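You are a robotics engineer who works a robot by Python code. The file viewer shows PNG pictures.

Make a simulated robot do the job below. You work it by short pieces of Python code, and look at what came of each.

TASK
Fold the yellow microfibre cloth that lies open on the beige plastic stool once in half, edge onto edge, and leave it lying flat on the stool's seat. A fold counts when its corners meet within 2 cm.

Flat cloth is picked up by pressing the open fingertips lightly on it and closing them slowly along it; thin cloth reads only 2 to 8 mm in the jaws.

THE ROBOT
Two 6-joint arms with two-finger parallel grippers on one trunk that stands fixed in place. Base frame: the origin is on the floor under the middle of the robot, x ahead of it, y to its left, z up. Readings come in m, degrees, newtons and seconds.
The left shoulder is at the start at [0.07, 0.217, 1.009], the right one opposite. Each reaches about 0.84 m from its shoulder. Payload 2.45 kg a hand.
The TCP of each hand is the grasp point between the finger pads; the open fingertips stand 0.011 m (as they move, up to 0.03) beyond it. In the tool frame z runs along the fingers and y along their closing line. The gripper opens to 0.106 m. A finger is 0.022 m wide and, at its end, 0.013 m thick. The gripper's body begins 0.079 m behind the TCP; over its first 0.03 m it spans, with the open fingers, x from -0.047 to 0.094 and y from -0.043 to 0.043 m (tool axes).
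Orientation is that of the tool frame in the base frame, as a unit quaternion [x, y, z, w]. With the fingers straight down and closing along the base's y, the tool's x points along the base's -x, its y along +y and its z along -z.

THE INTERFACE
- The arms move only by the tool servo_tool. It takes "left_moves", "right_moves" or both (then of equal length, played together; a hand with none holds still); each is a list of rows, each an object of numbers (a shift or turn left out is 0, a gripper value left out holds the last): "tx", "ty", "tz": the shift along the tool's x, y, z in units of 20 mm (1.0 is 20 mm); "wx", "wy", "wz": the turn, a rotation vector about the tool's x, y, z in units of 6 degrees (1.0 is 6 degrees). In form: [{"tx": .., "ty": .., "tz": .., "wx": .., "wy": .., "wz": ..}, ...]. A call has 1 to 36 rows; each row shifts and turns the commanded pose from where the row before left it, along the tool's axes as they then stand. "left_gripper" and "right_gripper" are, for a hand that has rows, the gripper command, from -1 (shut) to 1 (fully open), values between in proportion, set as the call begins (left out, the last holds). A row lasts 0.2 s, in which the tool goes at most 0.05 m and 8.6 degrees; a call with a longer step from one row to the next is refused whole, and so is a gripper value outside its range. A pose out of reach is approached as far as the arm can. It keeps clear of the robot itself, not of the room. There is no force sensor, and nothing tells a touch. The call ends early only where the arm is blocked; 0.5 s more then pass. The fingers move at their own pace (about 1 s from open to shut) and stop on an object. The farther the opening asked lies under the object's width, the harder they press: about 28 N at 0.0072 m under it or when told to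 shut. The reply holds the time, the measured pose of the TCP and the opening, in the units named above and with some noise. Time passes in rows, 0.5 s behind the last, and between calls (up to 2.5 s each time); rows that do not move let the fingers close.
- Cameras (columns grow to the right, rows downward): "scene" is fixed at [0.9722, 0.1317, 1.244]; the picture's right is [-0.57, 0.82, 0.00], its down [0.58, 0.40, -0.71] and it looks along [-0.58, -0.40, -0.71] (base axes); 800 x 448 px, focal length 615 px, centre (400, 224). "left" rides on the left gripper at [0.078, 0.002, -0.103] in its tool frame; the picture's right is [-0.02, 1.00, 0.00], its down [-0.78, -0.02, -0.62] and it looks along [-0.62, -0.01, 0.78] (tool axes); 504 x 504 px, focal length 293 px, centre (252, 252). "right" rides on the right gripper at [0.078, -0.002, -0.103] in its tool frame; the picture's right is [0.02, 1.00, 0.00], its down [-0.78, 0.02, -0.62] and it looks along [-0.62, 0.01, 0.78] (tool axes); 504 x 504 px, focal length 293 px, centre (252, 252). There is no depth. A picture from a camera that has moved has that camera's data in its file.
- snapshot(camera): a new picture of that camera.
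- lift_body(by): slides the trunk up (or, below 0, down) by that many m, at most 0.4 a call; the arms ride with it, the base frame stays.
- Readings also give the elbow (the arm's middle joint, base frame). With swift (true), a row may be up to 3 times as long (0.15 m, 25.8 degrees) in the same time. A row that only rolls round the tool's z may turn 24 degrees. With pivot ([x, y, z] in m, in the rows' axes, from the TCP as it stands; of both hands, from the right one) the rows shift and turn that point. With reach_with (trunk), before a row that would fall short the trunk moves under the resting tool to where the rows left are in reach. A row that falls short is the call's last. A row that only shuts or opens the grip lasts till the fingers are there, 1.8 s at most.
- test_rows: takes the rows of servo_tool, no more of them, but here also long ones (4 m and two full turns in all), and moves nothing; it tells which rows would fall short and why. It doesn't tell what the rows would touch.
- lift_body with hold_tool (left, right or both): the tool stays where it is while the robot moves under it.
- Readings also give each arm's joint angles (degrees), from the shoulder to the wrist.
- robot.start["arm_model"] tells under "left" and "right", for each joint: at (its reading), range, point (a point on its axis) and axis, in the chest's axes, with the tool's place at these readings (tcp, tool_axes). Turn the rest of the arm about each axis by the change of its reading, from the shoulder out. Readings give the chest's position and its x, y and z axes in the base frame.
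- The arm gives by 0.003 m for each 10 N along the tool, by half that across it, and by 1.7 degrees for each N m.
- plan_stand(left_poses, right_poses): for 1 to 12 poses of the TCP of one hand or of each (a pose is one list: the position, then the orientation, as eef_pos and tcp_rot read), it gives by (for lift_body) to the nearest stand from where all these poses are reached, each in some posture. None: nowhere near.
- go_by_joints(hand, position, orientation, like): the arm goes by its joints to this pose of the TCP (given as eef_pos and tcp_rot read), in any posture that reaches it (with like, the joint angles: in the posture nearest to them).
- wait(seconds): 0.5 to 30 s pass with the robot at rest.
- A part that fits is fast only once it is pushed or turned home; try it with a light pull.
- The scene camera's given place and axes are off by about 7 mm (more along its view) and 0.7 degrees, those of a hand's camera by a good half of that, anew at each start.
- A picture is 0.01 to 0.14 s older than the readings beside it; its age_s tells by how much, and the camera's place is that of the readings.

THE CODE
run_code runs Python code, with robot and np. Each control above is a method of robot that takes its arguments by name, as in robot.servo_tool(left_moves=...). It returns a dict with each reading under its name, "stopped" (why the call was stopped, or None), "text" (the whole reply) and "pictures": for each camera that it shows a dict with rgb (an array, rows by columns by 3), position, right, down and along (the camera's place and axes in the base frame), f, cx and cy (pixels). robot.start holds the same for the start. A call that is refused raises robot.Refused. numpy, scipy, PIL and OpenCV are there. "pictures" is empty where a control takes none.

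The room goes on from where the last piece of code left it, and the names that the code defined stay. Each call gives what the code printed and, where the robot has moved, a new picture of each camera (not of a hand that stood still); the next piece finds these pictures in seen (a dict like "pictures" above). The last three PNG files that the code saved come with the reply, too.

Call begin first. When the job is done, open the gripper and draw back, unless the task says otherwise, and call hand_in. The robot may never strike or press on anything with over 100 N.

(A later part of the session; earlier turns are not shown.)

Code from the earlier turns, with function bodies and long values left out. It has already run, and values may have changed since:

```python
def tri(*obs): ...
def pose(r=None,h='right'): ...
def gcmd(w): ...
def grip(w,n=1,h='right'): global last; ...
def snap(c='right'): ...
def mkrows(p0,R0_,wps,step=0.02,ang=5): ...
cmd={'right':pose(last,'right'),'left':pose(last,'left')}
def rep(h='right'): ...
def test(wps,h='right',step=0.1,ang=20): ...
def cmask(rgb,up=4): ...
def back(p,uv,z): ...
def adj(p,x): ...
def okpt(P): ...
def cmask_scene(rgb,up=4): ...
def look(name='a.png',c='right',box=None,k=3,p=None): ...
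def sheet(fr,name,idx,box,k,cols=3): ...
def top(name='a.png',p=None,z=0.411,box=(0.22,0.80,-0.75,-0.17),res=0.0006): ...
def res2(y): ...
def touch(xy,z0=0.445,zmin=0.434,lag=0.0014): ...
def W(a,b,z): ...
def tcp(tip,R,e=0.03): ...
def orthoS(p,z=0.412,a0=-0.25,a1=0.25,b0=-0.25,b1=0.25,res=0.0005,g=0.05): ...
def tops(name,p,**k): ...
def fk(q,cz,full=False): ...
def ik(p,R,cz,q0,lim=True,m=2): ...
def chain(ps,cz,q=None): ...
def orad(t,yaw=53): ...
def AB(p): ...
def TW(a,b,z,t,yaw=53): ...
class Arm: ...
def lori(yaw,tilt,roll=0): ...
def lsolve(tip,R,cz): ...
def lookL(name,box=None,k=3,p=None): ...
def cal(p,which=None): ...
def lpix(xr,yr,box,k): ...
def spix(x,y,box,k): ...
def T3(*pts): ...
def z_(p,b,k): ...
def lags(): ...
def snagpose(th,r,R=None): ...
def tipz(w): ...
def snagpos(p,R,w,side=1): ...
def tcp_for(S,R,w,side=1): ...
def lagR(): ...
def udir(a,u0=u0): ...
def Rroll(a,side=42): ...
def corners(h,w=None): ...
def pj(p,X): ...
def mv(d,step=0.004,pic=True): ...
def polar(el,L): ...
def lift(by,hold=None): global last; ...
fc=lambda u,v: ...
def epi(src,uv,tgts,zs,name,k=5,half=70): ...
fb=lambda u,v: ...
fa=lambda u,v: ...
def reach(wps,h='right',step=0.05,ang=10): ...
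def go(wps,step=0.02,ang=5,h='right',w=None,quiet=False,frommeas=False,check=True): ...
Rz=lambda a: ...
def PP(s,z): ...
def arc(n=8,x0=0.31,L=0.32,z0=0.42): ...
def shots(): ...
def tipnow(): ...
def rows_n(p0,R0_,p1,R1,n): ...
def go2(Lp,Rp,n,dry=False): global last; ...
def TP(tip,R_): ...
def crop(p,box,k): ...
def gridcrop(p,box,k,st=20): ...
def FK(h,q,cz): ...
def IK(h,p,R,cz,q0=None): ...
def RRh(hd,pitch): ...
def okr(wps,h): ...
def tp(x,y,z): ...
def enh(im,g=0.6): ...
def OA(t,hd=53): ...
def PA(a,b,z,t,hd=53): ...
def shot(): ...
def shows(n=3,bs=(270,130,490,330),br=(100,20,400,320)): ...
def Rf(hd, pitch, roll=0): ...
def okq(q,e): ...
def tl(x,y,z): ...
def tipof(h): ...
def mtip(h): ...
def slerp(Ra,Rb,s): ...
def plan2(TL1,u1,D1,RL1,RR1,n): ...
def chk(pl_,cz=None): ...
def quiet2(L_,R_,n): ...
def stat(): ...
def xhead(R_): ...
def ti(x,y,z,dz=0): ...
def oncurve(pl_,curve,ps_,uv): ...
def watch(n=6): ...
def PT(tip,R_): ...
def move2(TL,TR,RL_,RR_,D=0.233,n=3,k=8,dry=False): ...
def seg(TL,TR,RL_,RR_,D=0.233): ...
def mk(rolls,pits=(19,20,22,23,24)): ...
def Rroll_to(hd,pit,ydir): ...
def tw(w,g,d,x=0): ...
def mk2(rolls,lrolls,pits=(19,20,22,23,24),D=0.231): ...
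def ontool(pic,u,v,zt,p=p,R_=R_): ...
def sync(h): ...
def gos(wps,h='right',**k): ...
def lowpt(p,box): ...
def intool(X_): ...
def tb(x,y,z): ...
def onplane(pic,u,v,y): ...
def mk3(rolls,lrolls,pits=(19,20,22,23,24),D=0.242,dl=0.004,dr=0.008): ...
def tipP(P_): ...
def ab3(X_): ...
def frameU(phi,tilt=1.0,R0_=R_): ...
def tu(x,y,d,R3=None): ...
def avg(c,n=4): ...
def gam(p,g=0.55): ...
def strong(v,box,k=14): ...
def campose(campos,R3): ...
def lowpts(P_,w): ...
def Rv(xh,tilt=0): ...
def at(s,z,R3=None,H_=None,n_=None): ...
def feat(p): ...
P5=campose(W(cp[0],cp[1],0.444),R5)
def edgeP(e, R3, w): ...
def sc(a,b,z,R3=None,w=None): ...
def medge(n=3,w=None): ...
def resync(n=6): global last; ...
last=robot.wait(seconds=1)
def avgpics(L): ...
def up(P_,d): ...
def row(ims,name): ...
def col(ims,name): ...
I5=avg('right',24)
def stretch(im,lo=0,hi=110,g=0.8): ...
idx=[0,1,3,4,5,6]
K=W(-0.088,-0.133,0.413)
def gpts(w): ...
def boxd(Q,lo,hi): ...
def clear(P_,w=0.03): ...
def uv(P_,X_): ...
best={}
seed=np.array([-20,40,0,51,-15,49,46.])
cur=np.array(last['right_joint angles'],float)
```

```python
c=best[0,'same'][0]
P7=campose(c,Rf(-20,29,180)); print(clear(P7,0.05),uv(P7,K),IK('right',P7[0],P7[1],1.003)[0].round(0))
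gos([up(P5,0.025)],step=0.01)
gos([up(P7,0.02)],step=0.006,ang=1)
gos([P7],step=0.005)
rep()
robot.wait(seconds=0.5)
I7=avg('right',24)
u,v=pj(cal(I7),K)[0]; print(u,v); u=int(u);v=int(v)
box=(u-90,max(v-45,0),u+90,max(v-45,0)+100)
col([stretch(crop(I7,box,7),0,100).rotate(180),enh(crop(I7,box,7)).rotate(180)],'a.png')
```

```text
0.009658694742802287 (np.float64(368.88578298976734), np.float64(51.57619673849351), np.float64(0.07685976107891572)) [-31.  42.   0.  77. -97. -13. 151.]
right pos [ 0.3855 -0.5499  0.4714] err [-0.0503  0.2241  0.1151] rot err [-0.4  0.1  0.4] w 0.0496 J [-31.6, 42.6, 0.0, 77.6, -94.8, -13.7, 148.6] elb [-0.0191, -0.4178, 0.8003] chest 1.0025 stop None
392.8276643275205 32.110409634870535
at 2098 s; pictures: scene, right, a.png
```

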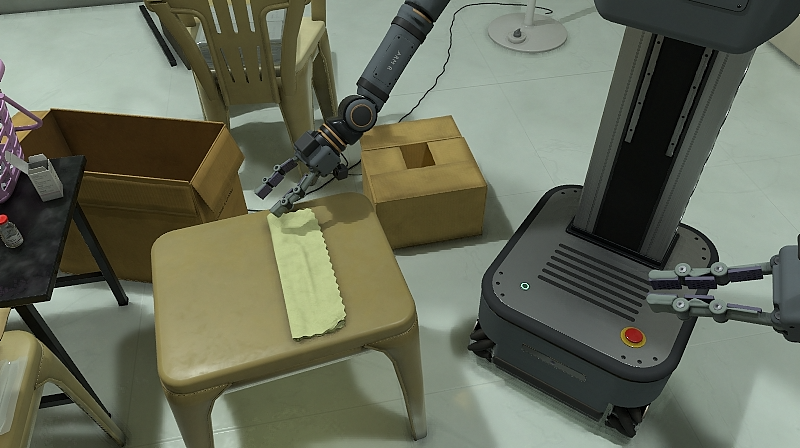

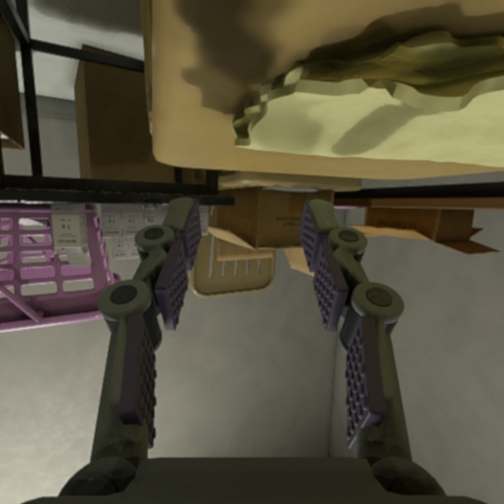

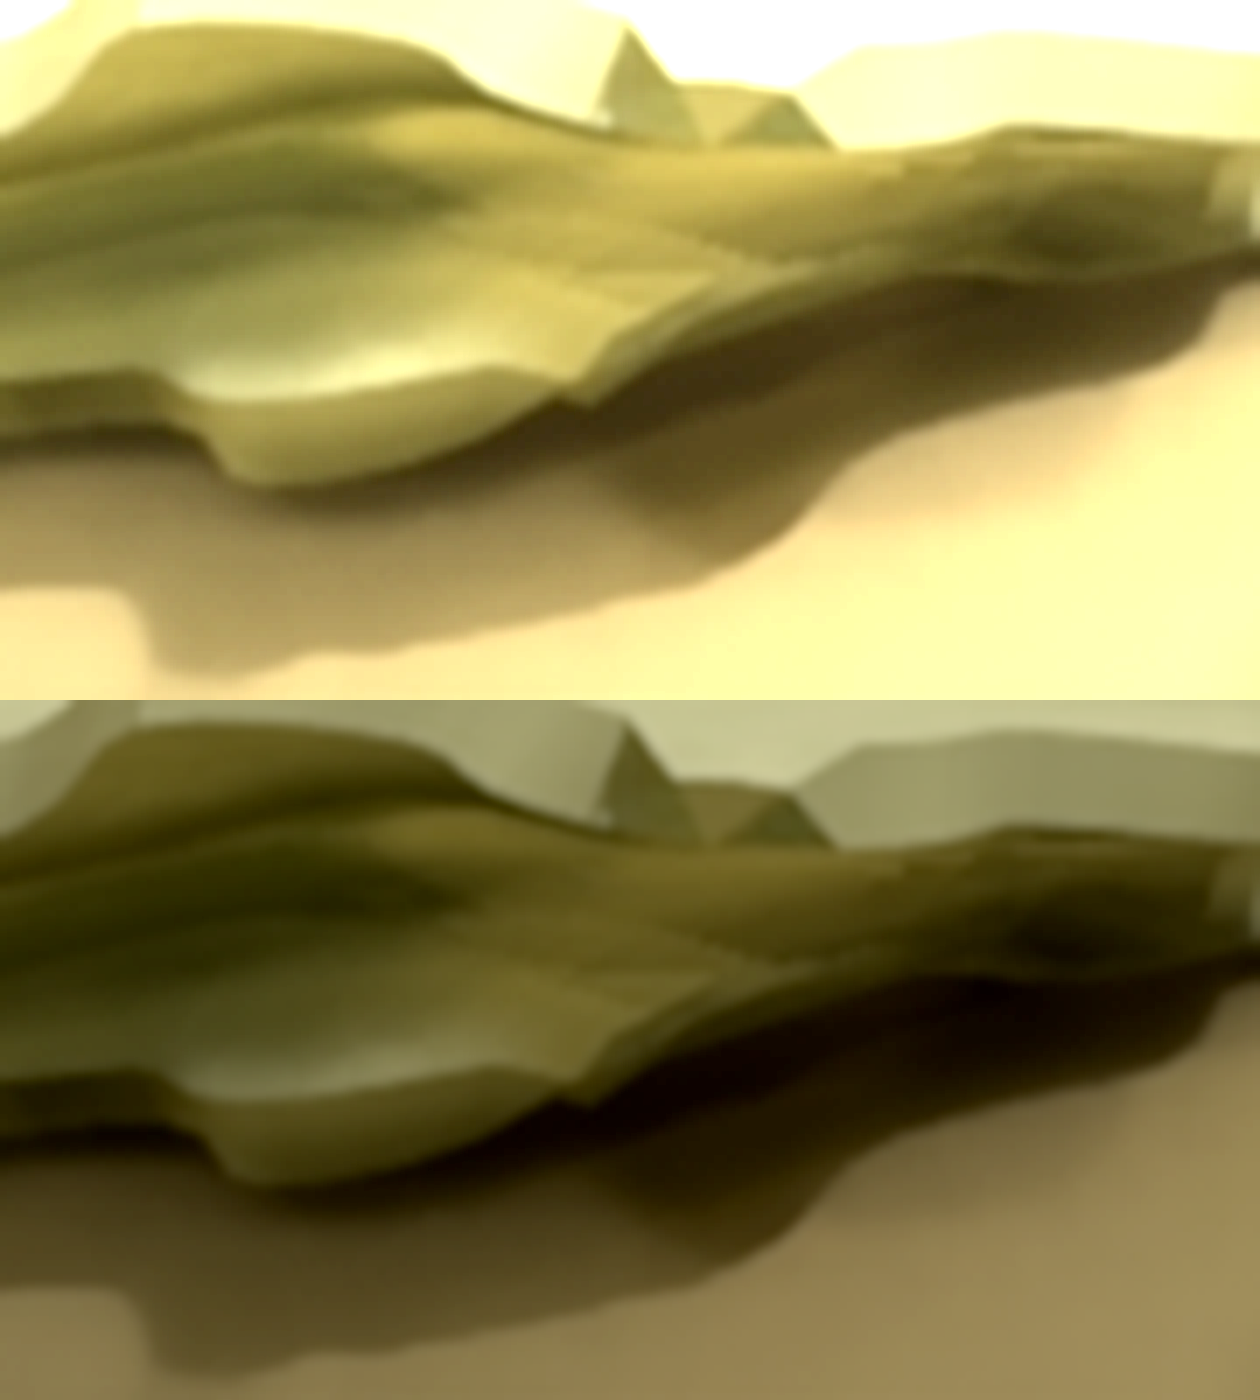

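```python
a=gridcrop(gam(I7,0.5),(224,10,504,160),5)
b=gridcrop(gam(I5,0.5),(190,90,330,165),10,10)
col([a,b],'a.png')
```

```text
at 2098 s; pictures: a.png
```

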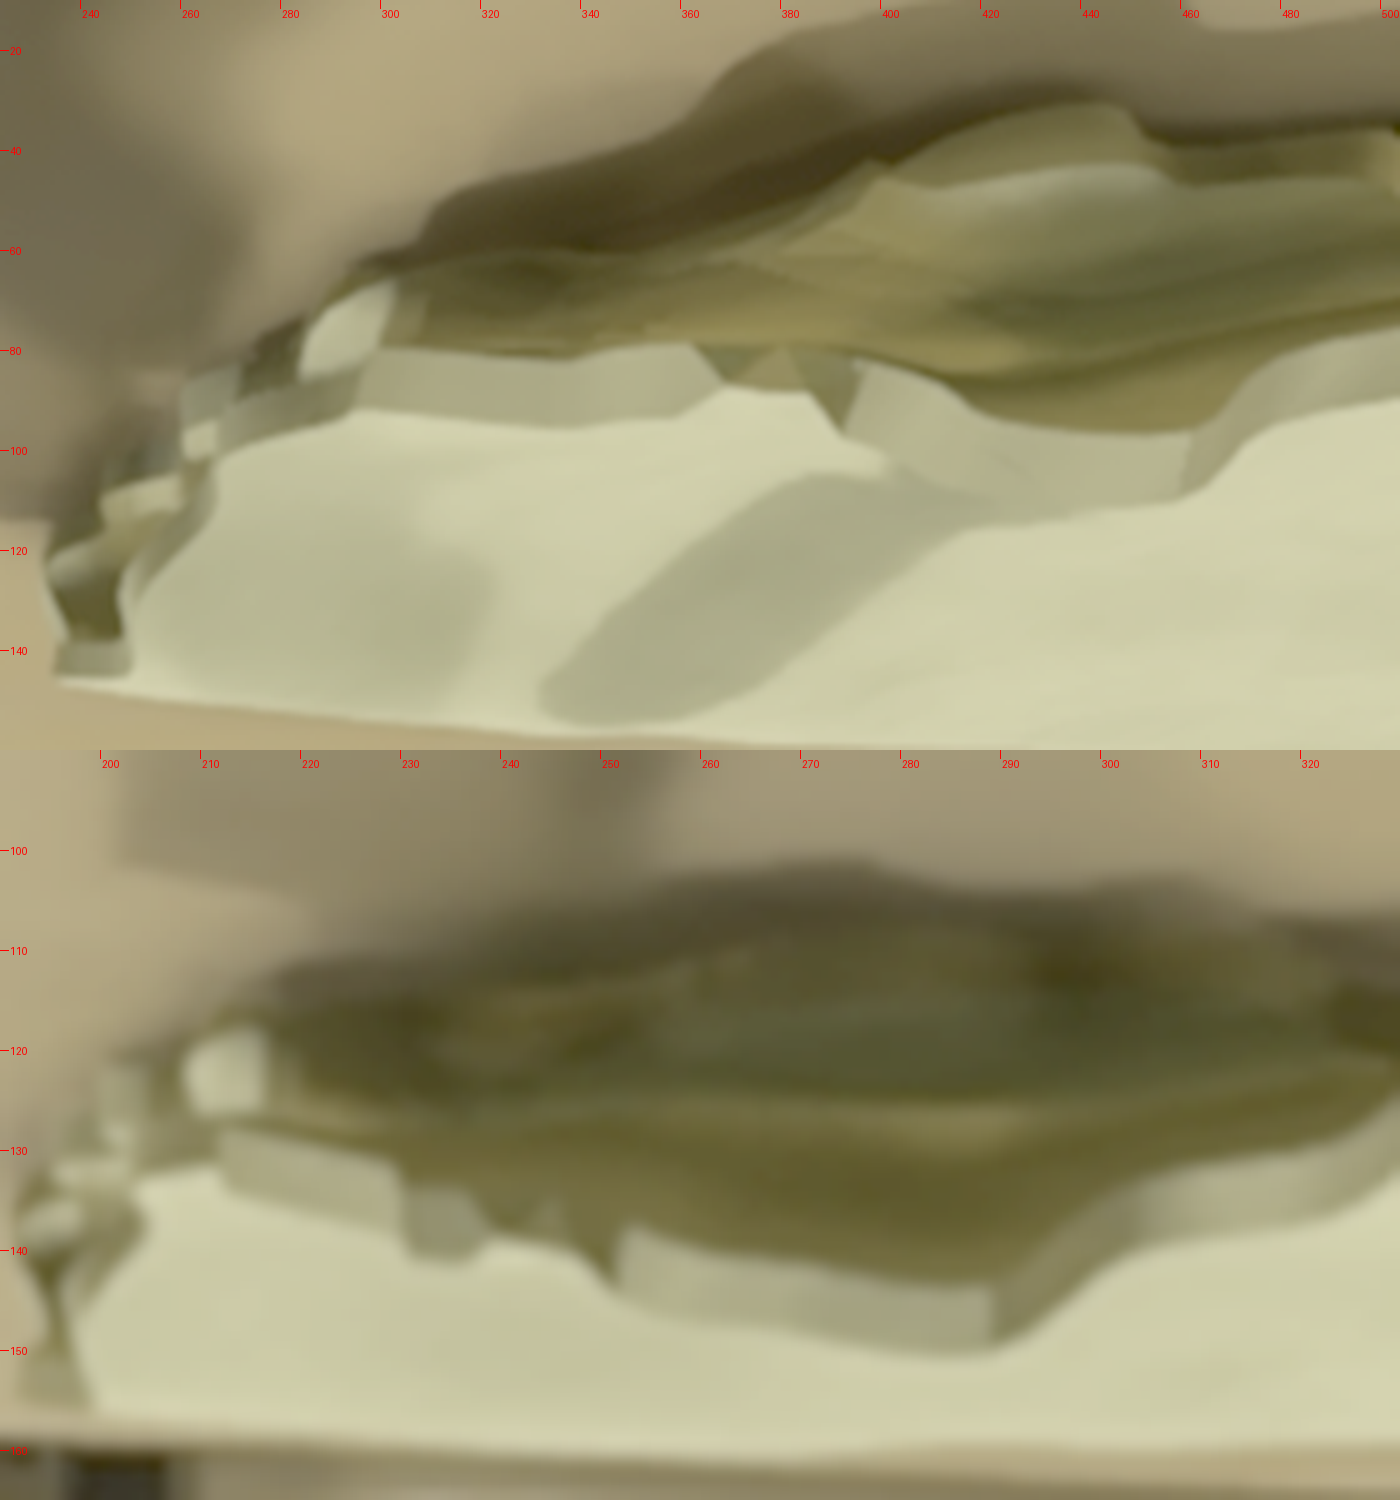

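```python
c7,c5=cal(I7),cal(I5)
F={'T1':((395,89),(252,141)),'T2':((461,103),(289,147)),'B1':((452,38),(292,111)),'B2':((400,44),(258,114)),'B3':((303,72),(216.5,122)),'T3':((296,86),(212,130)),'loop':((243,142),(195,153))}
XX={}
for k,(p,q) in F.items():
    x,r=tri((c7,*p),(c5,*q)); XX[k]=x; print(k,ab3(x),np.round(np.array(r)*1000,1))
for t in('T1','T2'):
    for b in('B1','B2'): print(t,b,round(np.linalg.norm(XX[t]-XX[b])*1000,1))
```

```text
T1 [ -91. -134.  426.] [0.2 0.2]
T2 [ -95. -118.  428.] [0.1 0.1]
B1 [ -88. -115.  412.] [0.9 0.9]
B2 [ -87. -130.  415.] [0.2 0.2]
B3 [ -67. -144.  415.] [0.5 0.5]
T3 [ -67. -146.  419.] [0.3 0.3]
loop [ -22. -148.  426.] [0.1 0.1]
T1 B1 23.9
T1 B2 12.7
T2 B1 18.1
T2 B2 19.5
at 2098 s; pictures: none, as the robot has not moved
```

```python
gos([up(P7,0.03)],step=0.006)
Rs=Rv(188)   # tool y along the stroke direction
tgt=PT(W(-0.062,-0.102,0.47),Rs)
print(IK('right',tgt[0],tgt[1],1.003,[-25,40,0,95,0,-50,30])[0].round(0))
mid=PT(W(-0.05,-0.13,0.50),Rf(-25,55,180))
print(reach([mid,tgt],step=0.02,ang=4))
gos([mid],ang=2.5); gos([tgt],ang=4)
grip(0.0,5); rep()
f0=feat(snap('scene')); print(f0)
```

```text
[ -3.  46.   0.  79.  48. -79. -16.]
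every row is in reach
right pos [ 0.3926 -0.4986  0.5017] err [-1.4995  0.5483  1.7   ] rot err [-0.2  0.1  0.1] w 0.0 J [-4.4, 47.4, 0.0, 80.2, 48.2, -78.9, -15.3] elb [0.0841, -0.4373, 0.7981] chest 1.0027 stop None
[(272, 323), (283, 338), (290, 335)]
at 2107 s; pictures: scene, right
```

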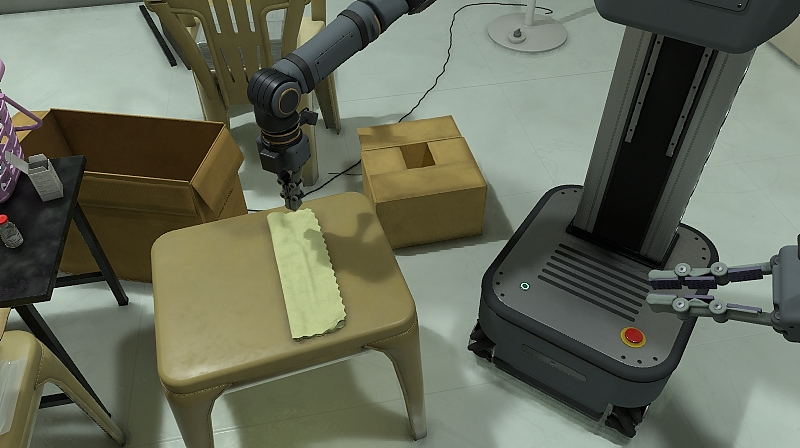

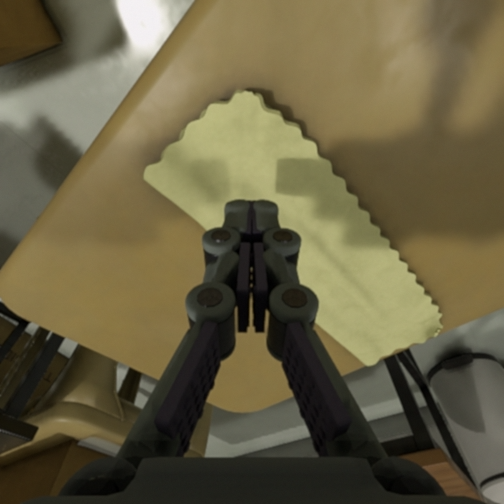

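```python
def tipm(n=3):
    global last
    o=[]
    for k in range(n):
        last=robot.wait(seconds=0.5); o.append(mtip('right'))
    return np.mean(o,axis=0)
gos([PT(W(-0.062,-0.102,0.425),Rs)],step=0.008)
t=tipm(); print(ab3(t),t[2])
off=W(-0.062,-0.102,0.425)-t; print(off)
gos([PT(W(-0.062,-0.102,0.4160)+off,Rs)],step=0.002)
t=tipm(); print(ab3(t),t[2])
ims=[snap('right')]
gos([PT(W(-0.074,-0.114,0.4155)+off,Rs)],step=0.002)
t=tipm(); print(ab3(t),t[2]); ims.append(snap('right'))
gos([PT(W(-0.084,-0.125,0.4150)+off,Rs)],step=0.002)
t=tipm(); print(ab3(t),t[2]); ims.append(snap('right'))
print(feat(snap('scene')))
row([enh(crop(p,(170,100,340,260),3)) for p in ims],'a.png')
```

```text
[ -63. -103.  426.] 0.425600240227255
[ 0.0013 -0.0001 -0.0006]
[ -62. -102.  416.] 0.4163002402272549
[ -75. -113.  417.] 0.416500240227255
[ -83. -125.  415.] 0.41453357356058834
[(272, 313), (283, 338), (290, 335)]
at 2120 s; pictures: scene, right, a.png
```

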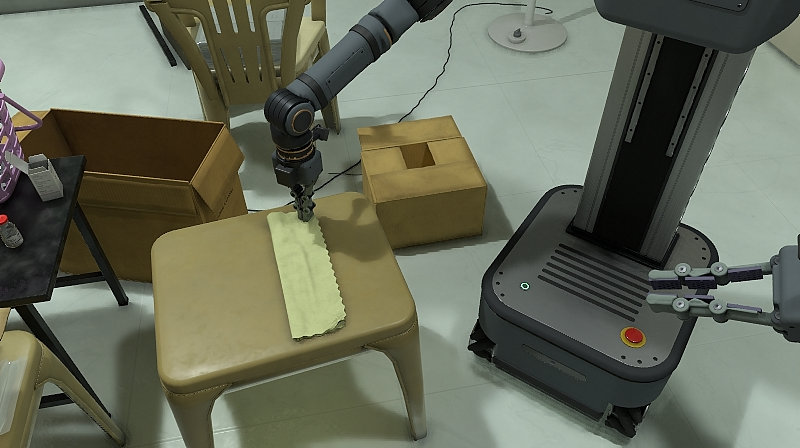

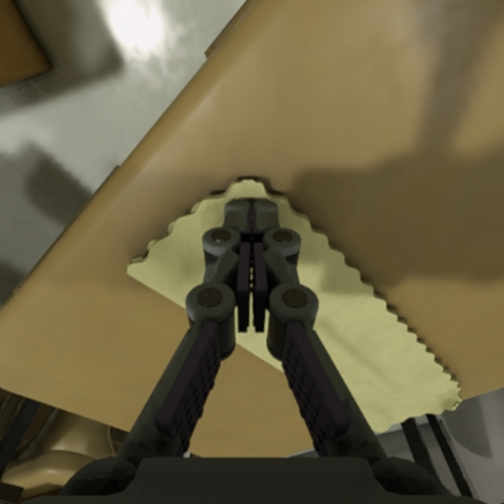

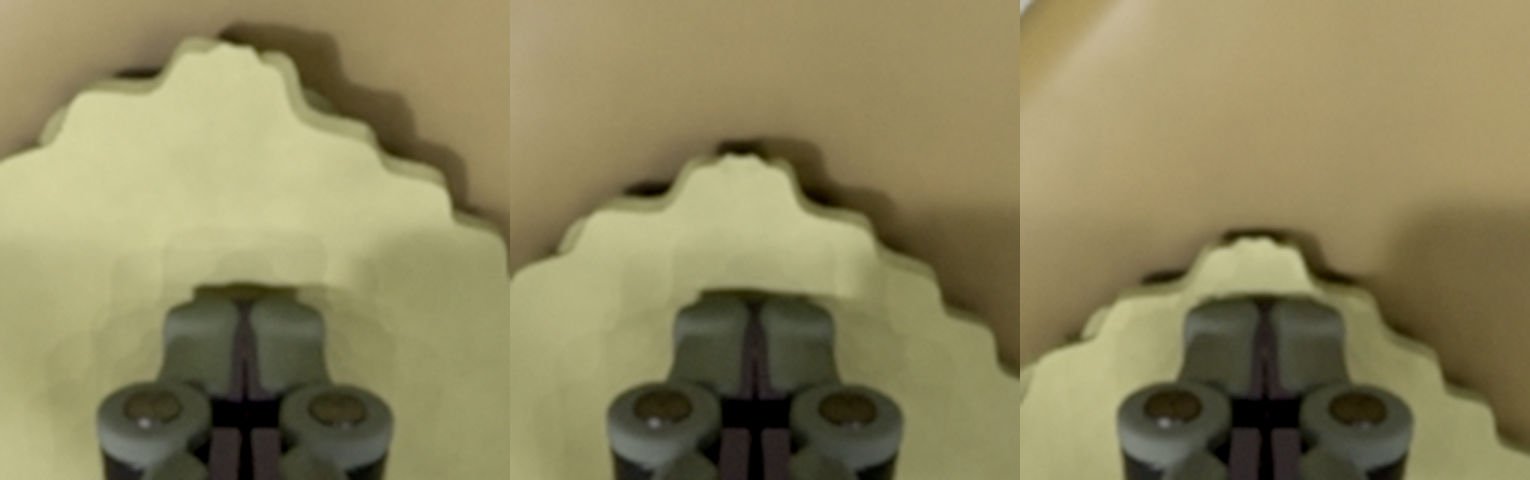

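```python
ims=[]
gos([PT(W(-0.084,-0.125,0.4138)+off,Rs)],step=0.002)
t=tipm(); print(ab3(t),t[2]); robot.wait(seconds=10); ims.append(snap('right'))
gos([PT(W(-0.084,-0.125,0.4155)+off,Rs)],step=0.002)
gos([PT(W(-0.092,-0.134,0.4150)+off,Rs)],step=0.002)
gos([PT(W(-0.092,-0.134,0.4138)+off,Rs)],step=0.002)
t=tipm(); print(ab3(t),t[2]); robot.wait(seconds=10); ims.append(snap('right'))
gos([PT(W(-0.092,-0.134,0.43)+off,Rs)],step=0.003)
ims.append(snap('right'))
gos([PT(W(-0.075,-0.115,0.45)+off,Rs)],step=0.01)
ims.append(snap('right'))
print(feat(snap('scene')))
row([enh(crop(p,(190,120,320,260),3)) for p in ims],'a.png')
```

```text
[ -84. -124.  413.] 0.41266690689392166
[ -92. -134.  414.] 0.413700240227255
[(272, 323), (283, 338), (290, 335)]
at 2150 s; pictures: scene, right, a.png
```

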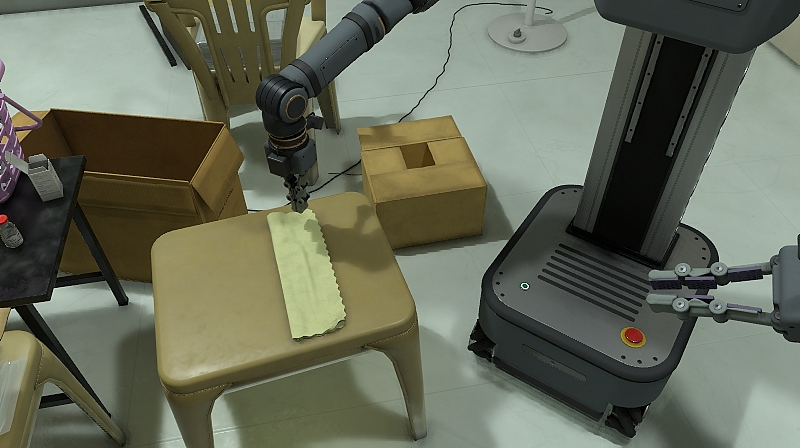

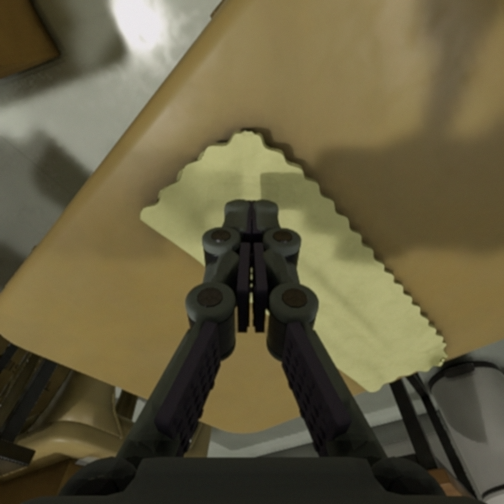

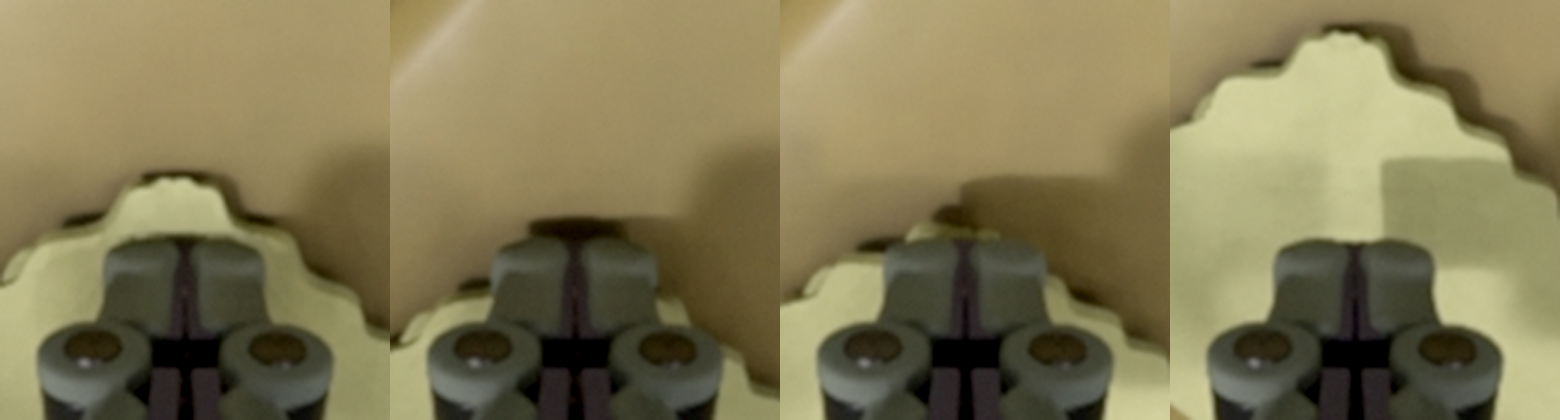

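```python
gos([tgt],step=0.01); grip(0.05,4)
gos([mid],ang=4); gos([up(P7,0.03)],ang=2.5); gos([P7],step=0.005)
robot.wait(seconds=0.5); J7=avg('right',16)
gos([up(P7,0.02)],step=0.006); gos([up(P5,0.025)],step=0.006,ang=1); gos([P5],step=0.006)
robot.wait(seconds=0.5); J5=avg('right',16)
a=gridcrop(gam(J7,0.5),(224,0,504,150),5)
b=gridcrop(gam(J5,0.5),(180,90,320,165),10,10)
col([a,b],'a.png')
```

```text
at 2167 s; pictures: scene, right, a.png
```

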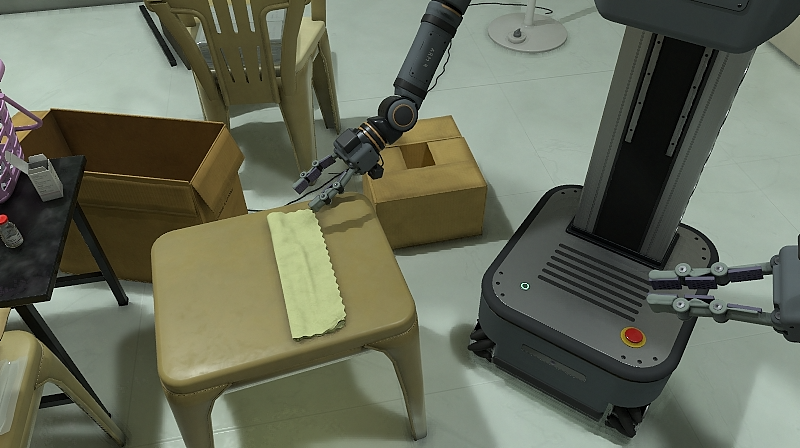

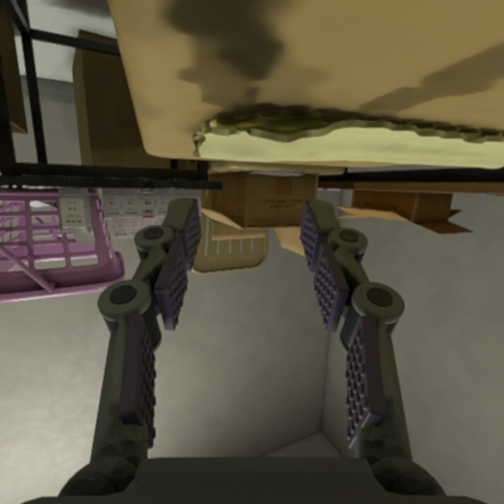

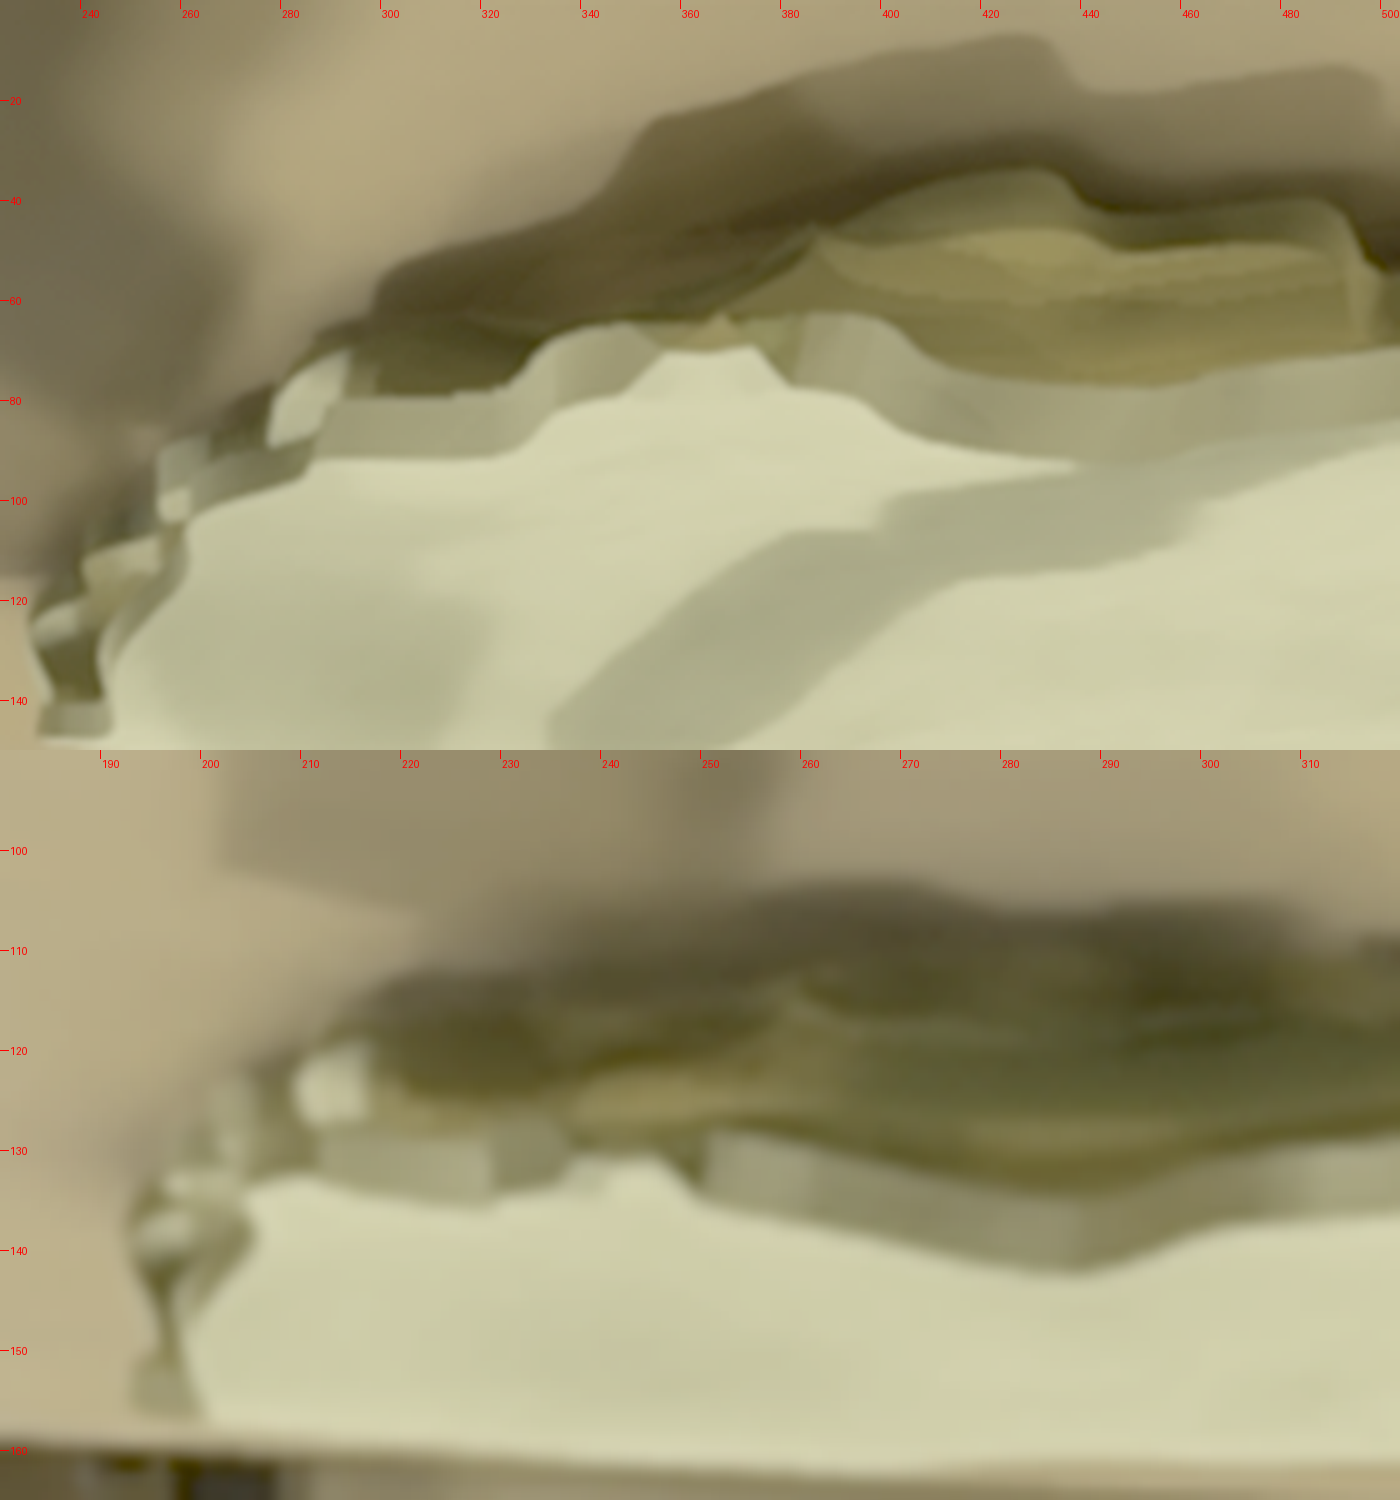

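```python
c7,c5=cal(J7),cal(J5)
F={'Tn':((368,66),(243,128)),'T1':((384,70),(251,131)),'T2':((452,85),(288,138)),'B1':((440,41),(291,113)),'B2':((388,48),(260,114)),'B3':((294,75),(217,123)),'T3':((287,86),(212,130))}
for k,(p,q) in F.items():
    x,r=tri((c7,*p),(c5,*q)); XX[k]=x; print(k,ab3(x),np.round(np.array(r)*1000,1))
K=W(-0.082,-0.135,0.413)
for name,c in dict(A=(-0.15,-0.24,0.419),B=(-0.12,-0.24,0.419),C=(-0.18,-0.24,0.419)).items():
    out=[]
    for hd in range(-5,46,5):
        for pitch in range(10,22,2):
            for roll in (170,180,190):
                P_=campose(W(*c),Rf(hd,pitch,roll)); u,v,dz=uv(P_,K)
                if dz<0 or not(90<u<414 and 45<v<190): continue
                cl=clear(P_)
                if cl<0.010: continue
                for cz in (1.003,0.95,0.9):
                    q,e,el=IK('right',P_[0],P_[1],cz,seed)
                    if okq(q,e) and 10<q[5]<51: out.append((round(float(cl),3),cz,hd,pitch,roll,int(u),int(v),q.round(0)[idx].astype(int).tolist())); break
    out.sort(reverse=True); best[name]=out; print(name,len(out))
    for o in out[:8]: print(o)
```

```text
Tn [ -89. -137.  421.] [0.5 0.5]
T1 [ -91. -134.  422.] [0.4 0.4]
T2 [ -95. -118.  425.] [0.5 0.5]
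B1 [ -88. -115.  412.] [0.3 0.3]
B2 [ -85. -128.  414.] [0.4 0.4]
B3 [ -66. -143.  415.] [0.1 0.1]
T3 [ -67. -146.  419.] [0.2 0.2]
A 42
(0.017, 0.9, 15, 14, 180, 280, 101, [-47, 61, 74, 26, 49, 30])
(0.017, 0.9, 10, 10, 170, 302, 86, [-49, 59, 77, 35, 49, 12])
(0.016, 0.95, 10, 12, 170, 299, 99, [-35, 47, 64, 12, 49, 23])
(0.016, 0.95, 5, 12, 170, 328, 105, [-36, 47, 66, 19, 45, 19])
(0.016, 0.95, 5, 10, 170, 331, 93, [-35, 47, 65, 19, 48, 19])
(0.016, 0.9, 15, 12, 180, 280, 88, [-46, 60, 73, 26, 51, 30])
(0.016, 0.9, 15, 12, 170, 270, 93, [-48, 60, 76, 28, 50, 17])
(0.015, 1.003, 0, 12, 170, 357, 111, [-22, 37, 48, 8, 50, 22])
B 20
(0.017, 0.9, 15, 14, 180, 358, 100, [-38, 59, 68, 16, 48, 39])
(0.017, 0.9, 10, 10, 170, 381, 101, [-41, 58, 72, 27, 48, 20])
(0.016, 0.95, 10, 12, 170, 376, 113, [-27, 47, 58, 5, 50, 29])
(0.016, 0.95, 5, 12, 170, 408, 119, [-29, 46, 60, 12, 46, 25])
(0.016, 0.95, 5, 10, 170, 413, 107, [-28, 46, 59, 13, 48, 24])
(0.016, 0.9, 15, 12, 180, 361, 87, [-38, 58, 67, 16, 50, 38])
(0.016, 0.9, 15, 12, 170, 346, 107, [-40, 58, 70, 19, 49, 25])
(0.015, 0.95, 10, 14, 180, 391, 100, [-25, 47, 55, 2, 50, 43])
C 40
(0.017, 0.95, 15, 14, 170, 210, 95, [-40, 48, 69, 11, 50, 22])
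(0.017, 0.9, 15, 14, 180, 221, 102, [-54, 63, 79, 35, 50, 22])
(0.016, 0.95, 10, 12, 170, 240, 89, [-41, 48, 69, 18, 49, 18])
(0.016, 0.95, 5, 12, 170, 269, 95, [-42, 47, 71, 25, 46, 13])
(0.016, 0.95, 5, 10, 170, 272, 82, [-41, 47, 70, 25, 48, 13])
(0.015, 1.003, 0, 12, 170, 298, 101, [-28, 37, 55, 13, 49, 18])
(0.015, 1.003, -5, 12, 170, 326, 107, [-29, 37, 57, 20, 46, 13])
(0.015, 0.95, 10, 14, 180, 250, 103, [-40, 49, 68, 16, 48, 31])
at 2167 s; pictures: none, as the robot has not moved
```

```python
gos([up(P5,0.22)],step=0.03)
lift(0.95-last['chest position'][2])
PA=campose(W(-0.15,-0.24,0.419),Rf(8,13,175))
qA,e,_=IK('right',PA[0],PA[1],0.95,seed); print(qA.round(0),clear(PA,0.05),clear(PA,0.03))
for dz in (0.04,0.08,0.12,0.16):
    qh,e,_=IK('right',PA[0]+[0,0,dz],PA[1],0.95,qA); print(dz,qh.round(0),okq(qh,e))
```

```text
Traceback (most recent call last):
  File "code346", line 2, in <module>
    gos([up(P5,0.22)],step=0.03)
    ~~~^^^^^^^^^^^^^^^^^^^^^^^^^
  File "code260", line 5, in gos
    try: go([wp_],h=h,quiet=True,**k)
         ~~^^^^^^^^^^^^^^^^^^^^^^^^^^
  File "code99", line 11, in go
    if 'every row is in reach' not in t: raise RuntimeError(t)
                                         ^^^^^^^^^^^^^^^^^^^^^
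RuntimeError: right hand would fall short: row 4, 5, 6, 7, 8 (row 4: joint 1 at its end (1 is at the shoulder); short by 0.01 m and 0.0 degrees; the last pose is in reach with the trunk moved by 0.15 m; with reach_with the robot looks for a place from which the rows are in reach)
at 2167 s; pictures: scene
```

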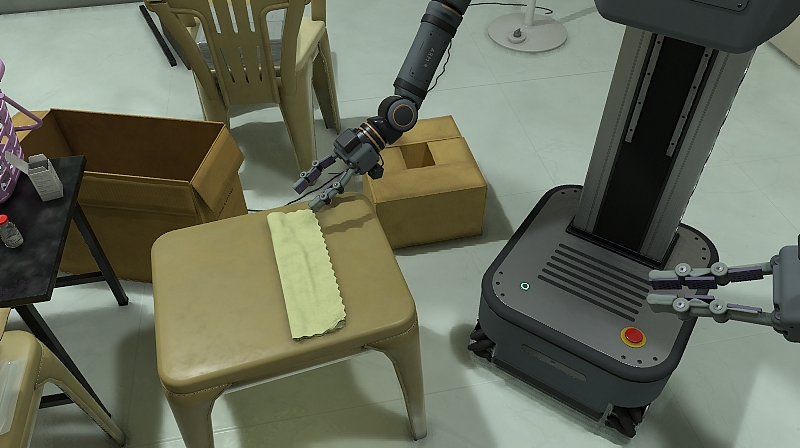

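```python
print([ (j['range']) for j in robot.start['arm_model']['right']['joints']] if 'joints' in robot.start['arm_model']['right'] else robot.start['arm_model']['right'])
gos([up(P5,0.02)],step=0.01)
lift(0.17)
PA=campose(W(-0.15,-0.24,0.419),Rf(8,13,175))
qA,e,_=IK('right',PA[0],PA[1],0.95,seed); print(qA.round(0),clear(PA,0.05),clear(PA,0.03))
```

```text
{'at': [-37.7, 66.88, 0.0, 127.15, 49.7, -72.53, 35.58], 'range': [[-66.0, 170.0], [-23.0, 147.0], [0.0, 0.0], [2.0, 144.0], [-164.0, 164.0], [-115.0, 55.0], [-172.0, 172.0]], 'point': [[0.0683, -0.1467, 0.0007], [0.0683, -0.2158, 0.0007], [0.047, -0.2979, -0.027], [0.0205, -0.4895, -0.1096], [0.1091, -0.454, -0.1587], [0.2792, -0.3323, -0.2243], [0.2793, -0.3323, -0.2793]], 'axis': [[0.0, -1.0, 0.0009], [-0.7922, 0.0006, 0.6102], [0.0, 0.0, 0.0], [0.5612, -0.392, 0.729], [0.7762, 0.5551, -0.299], [0.5821, -0.8131, 0.0018], [0.0021, -0.0007, -1.0]], 'slides': [False, False, False, False, False, False, False], 'tcp': [0.2797, -0.3325, -0.4413], 'tool_axes': [[-1.0, -0.0004, -0.0021], [-0.0004, 1.0, -0.0007], [0.0021, -0.0007, -1.0]]}
lifted 0.1705000000000001 None
left pos [0.4952 0.1457 0.9431] err [-0.0786 -1.0762 -0.0785] rot err [-0.1 -0.2 -0.2] w 0.0121 J [12.7, 29.3, 0.0, 103.4, 91.9, -85.9, 138.9] elb [0.1549, 0.3627, 0.9258] chest 1.173 stop None
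right pos [ 0.3342 -0.4993  0.6597] err [-1.301   0.7837 -1.9623] rot err [-0.3  0.5 -0.3] w 0.0499 J [-44.8, 41.5, 0.0, 90.8, -90.1, -25.7, 142.9] elb [-0.0647, -0.4136, 0.9921] chest 1.173 stop None
[-34.  48.   0.  64.  14.  47.  28.] 0.015807018625143388 0.015910923179339537
at 2171 s; pictures: scene, right, left
```

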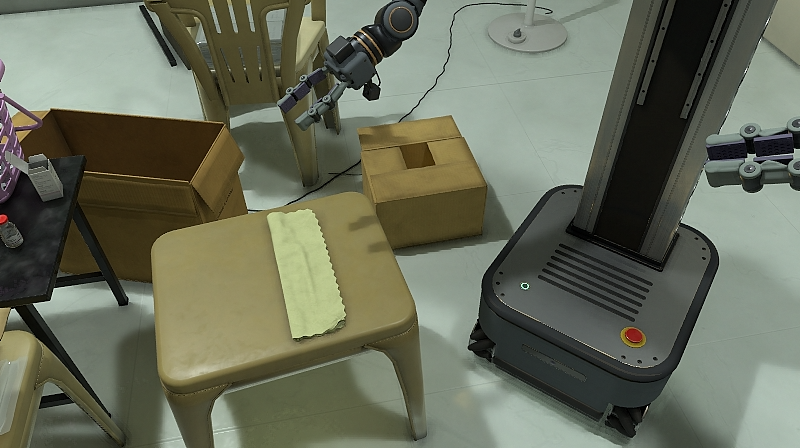

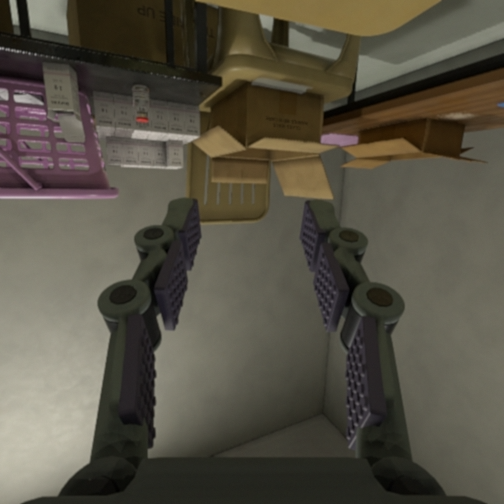

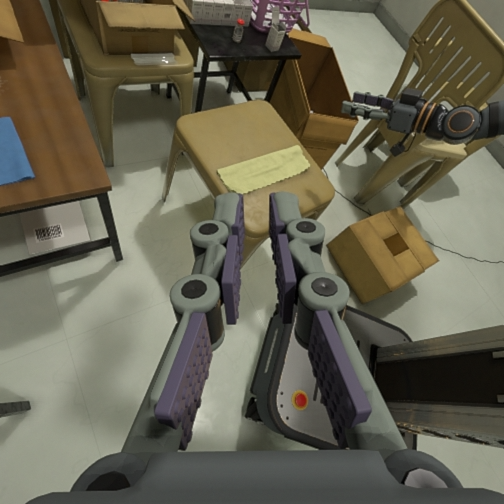

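```python
cz=last['chest position'][2]
Ph=up(PA,cz-0.95+0.02); qh,e,_=IK('right',Ph[0],Ph[1],cz,qA); print(qh.round(0))
q0=np.array(last['right_joint angles'])
for s in np.linspace(0,1,6):
    pp,Rm,el=FK('right',q0+(qh-q0)*s,cz); print(np.round(pp,3),np.round(el,3))
last=robot.go_by_joints(hand='right',position=[float(x) for x in Ph[0]],orientation=[float(x) for x in Ph[1].as_quat()],like=[float(x) for x in qh])
cmd['right']=Ph; rep()
lift(1.01-cz)
print(lowpts(pose(last,'right'),0.05))
```

```text
[-40.  52.   0.  70.  22.  45.  24.]
[ 0.334 -0.499  0.663] [[ 0.069 -0.147  1.174]
 [ 0.069 -0.216  1.174]
 [ 0.022 -0.275  1.126]
 [-0.066 -0.413  0.995]
 [-0.008 -0.432  0.907]
 [ 0.15  -0.43   0.754]
 [ 0.197 -0.447  0.731]]
[ 0.307 -0.504  0.61 ] [[ 0.069 -0.147  1.174]
 [ 0.069 -0.216  1.174]
 [ 0.025 -0.277  1.127]
 [-0.058 -0.421  0.998]
 [-0.003 -0.446  0.909]
 [ 0.149 -0.455  0.751]
 [ 0.189 -0.467  0.716]]
[ 0.294 -0.491  0.59 ] [[ 0.069 -0.147  1.174]
 [ 0.069 -0.216  1.174]
 [ 0.027 -0.28   1.128]
 [-0.05  -0.429  1.002]
 [ 0.002 -0.46   0.913]
 [ 0.149 -0.481  0.751]
 [ 0.185 -0.483  0.71 ]]
[ 0.303 -0.48   0.603] [[ 0.069 -0.147  1.174]
 [ 0.069 -0.216  1.174]
 [ 0.03  -0.282  1.129]
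 [-0.041 -0.437  1.006]
 [ 0.008 -0.474  0.918]
 [ 0.148 -0.507  0.752]
 [ 0.187 -0.5    0.715]]
[ 0.33  -0.49   0.647] [[ 0.069 -0.147  1.174]
 [ 0.069 -0.216  1.174]
 [ 0.032 -0.284  1.13 ]
 [-0.033 -0.444  1.01 ]
 [ 0.013 -0.488  0.923]
 [ 0.147 -0.534  0.757]
 [ 0.194 -0.523  0.729]]
[ 0.356 -0.531  0.714] [[ 0.069 -0.147  1.174]
 [ 0.069 -0.216  1.174]
 [ 0.035 -0.286  1.132]
 [-0.024 -0.451  1.015]
 [ 0.018 -0.501  0.93 ]
 [ 0.147 -0.561  0.763]
 [ 0.2   -0.553  0.751]]
right pos [ 0.3561 -0.5319  0.7148] err [-0.0996 -0.5994  0.4281] rot err [-0.   0.1  0.2] w 0.0499 J [-40.7, 52.9, 0.0, 70.8, 23.5, 45.5, 23.6] elb [-0.0223, -0.4559, 1.014] chest 1.173 stop None
lifted -0.16100000000000003 None
left pos [0.4953 0.1457 0.7811] err [ 0.0214 -1.0762 -1.0785] rot err [ 0.1 -0.2 -0.1] w 0.0121 J [12.6, 29.2, 0.0, 103.3, 91.8, -85.9, 138.8] elb [0.1547, 0.3603, 0.7654] chest 1.012 stop None
right pos [ 0.3547 -0.5313  0.5516] err [-1.4996  0.0006 -1.7719] rot err [-0.1  0.1  0.1] w 0.0499 J [-40.2, 52.4, 0.0, 70.3, 22.7, 45.6, 23.9] elb [-0.0234, -0.4517, 0.8521] chest 1.012 stop None
{'tip': array([ -82., -107.,  531.]), 'body': array([-168., -197.,  475.]), 'cam': array([-161., -216.,  467.])}
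at 2177 s; pictures: scene, right, left
```

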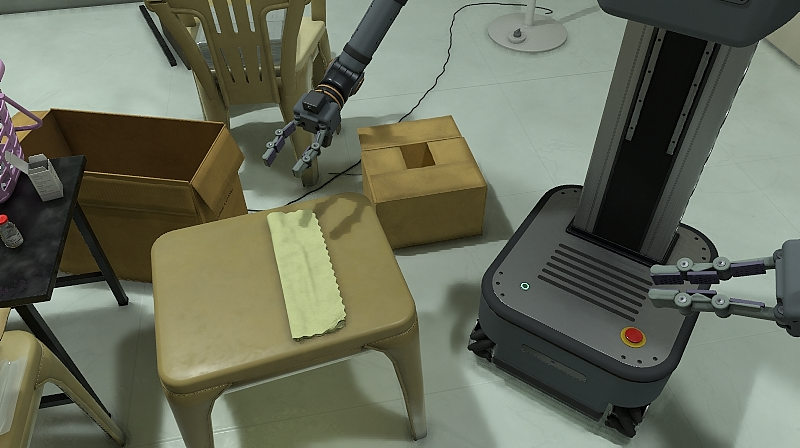

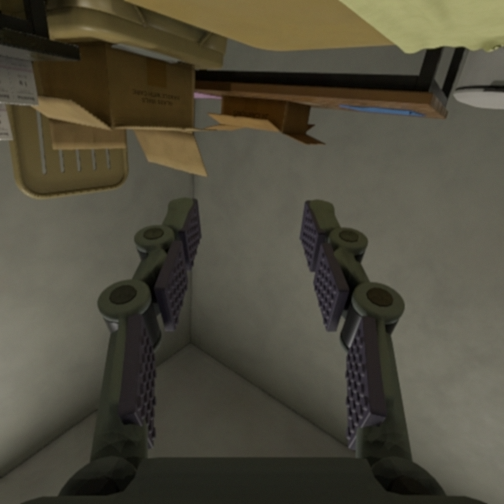

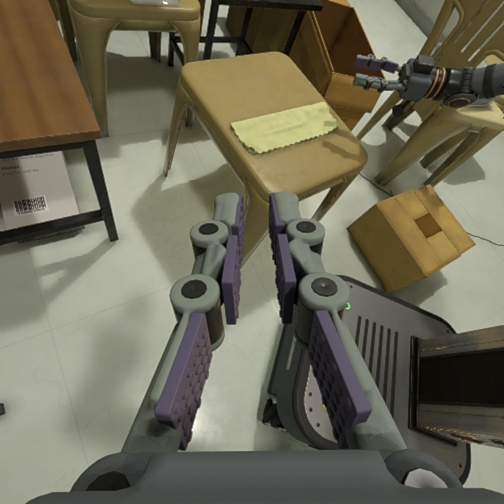

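```python
lift(0.95-last['chest position'][2])
gos([up(PA,0.012)],step=0.004)
robot.wait(seconds=0.5); L1=avg('right',24)
gos([PA],step=0.003); rep()
robot.wait(seconds=0.5); L0=avg('right',32)
ims=[]
for L in (L1,L0):
    u,v=pj(cal(L),K)[0]; print(u,v,ab3(cal(L)['position'])); u=int(u);v=int(v)
    box=(u-80,v-25,u+80,v+45)
    ims.append(stretch(crop(L,box,9),0,120,0.7).rotate(180))
col(ims,'a.png')
```

```text
lifted -0.06389999999999996 None
left pos [0.495  0.1449 0.7187] err [-0.2786 -1.8762  0.4215] rot err [ 0.  -0.  -0.2] w 0.0121 J [12.9, 29.3, 0.0, 103.3, 91.8, -86.1, 139.0] elb [0.1591, 0.3614, 0.7027] chest 0.9481 stop None
right pos [ 0.3565 -0.5315  0.4887] err [ 0.3004 -0.1994 -0.7719] rot err [-0.1  0.1  0.1] w 0.0499 J [-40.6, 52.7, 0.0, 70.6, 23.3, 45.5, 23.6] elb [-0.0261, -0.4534, 0.7924] chest 0.9481 stop None
right pos [ 0.3563 -0.5328  0.4717] err [ 0.1004 -1.4994  0.3281] rot err [-0.  -0.1  0. ] w 0.0499 J [-35.3, 48.5, 0.0, 65.1, 15.3, 46.9, 27.5] elb [-0.0222, -0.44, 0.7686] chest 0.9481 stop None
330.81145628082874 56.32688416597398 [-141. -232.  432.]
328.7494422227171 95.00084390712942 [-139. -232.  422.]
at 2181 s; pictures: scene, right, left, a.png
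```

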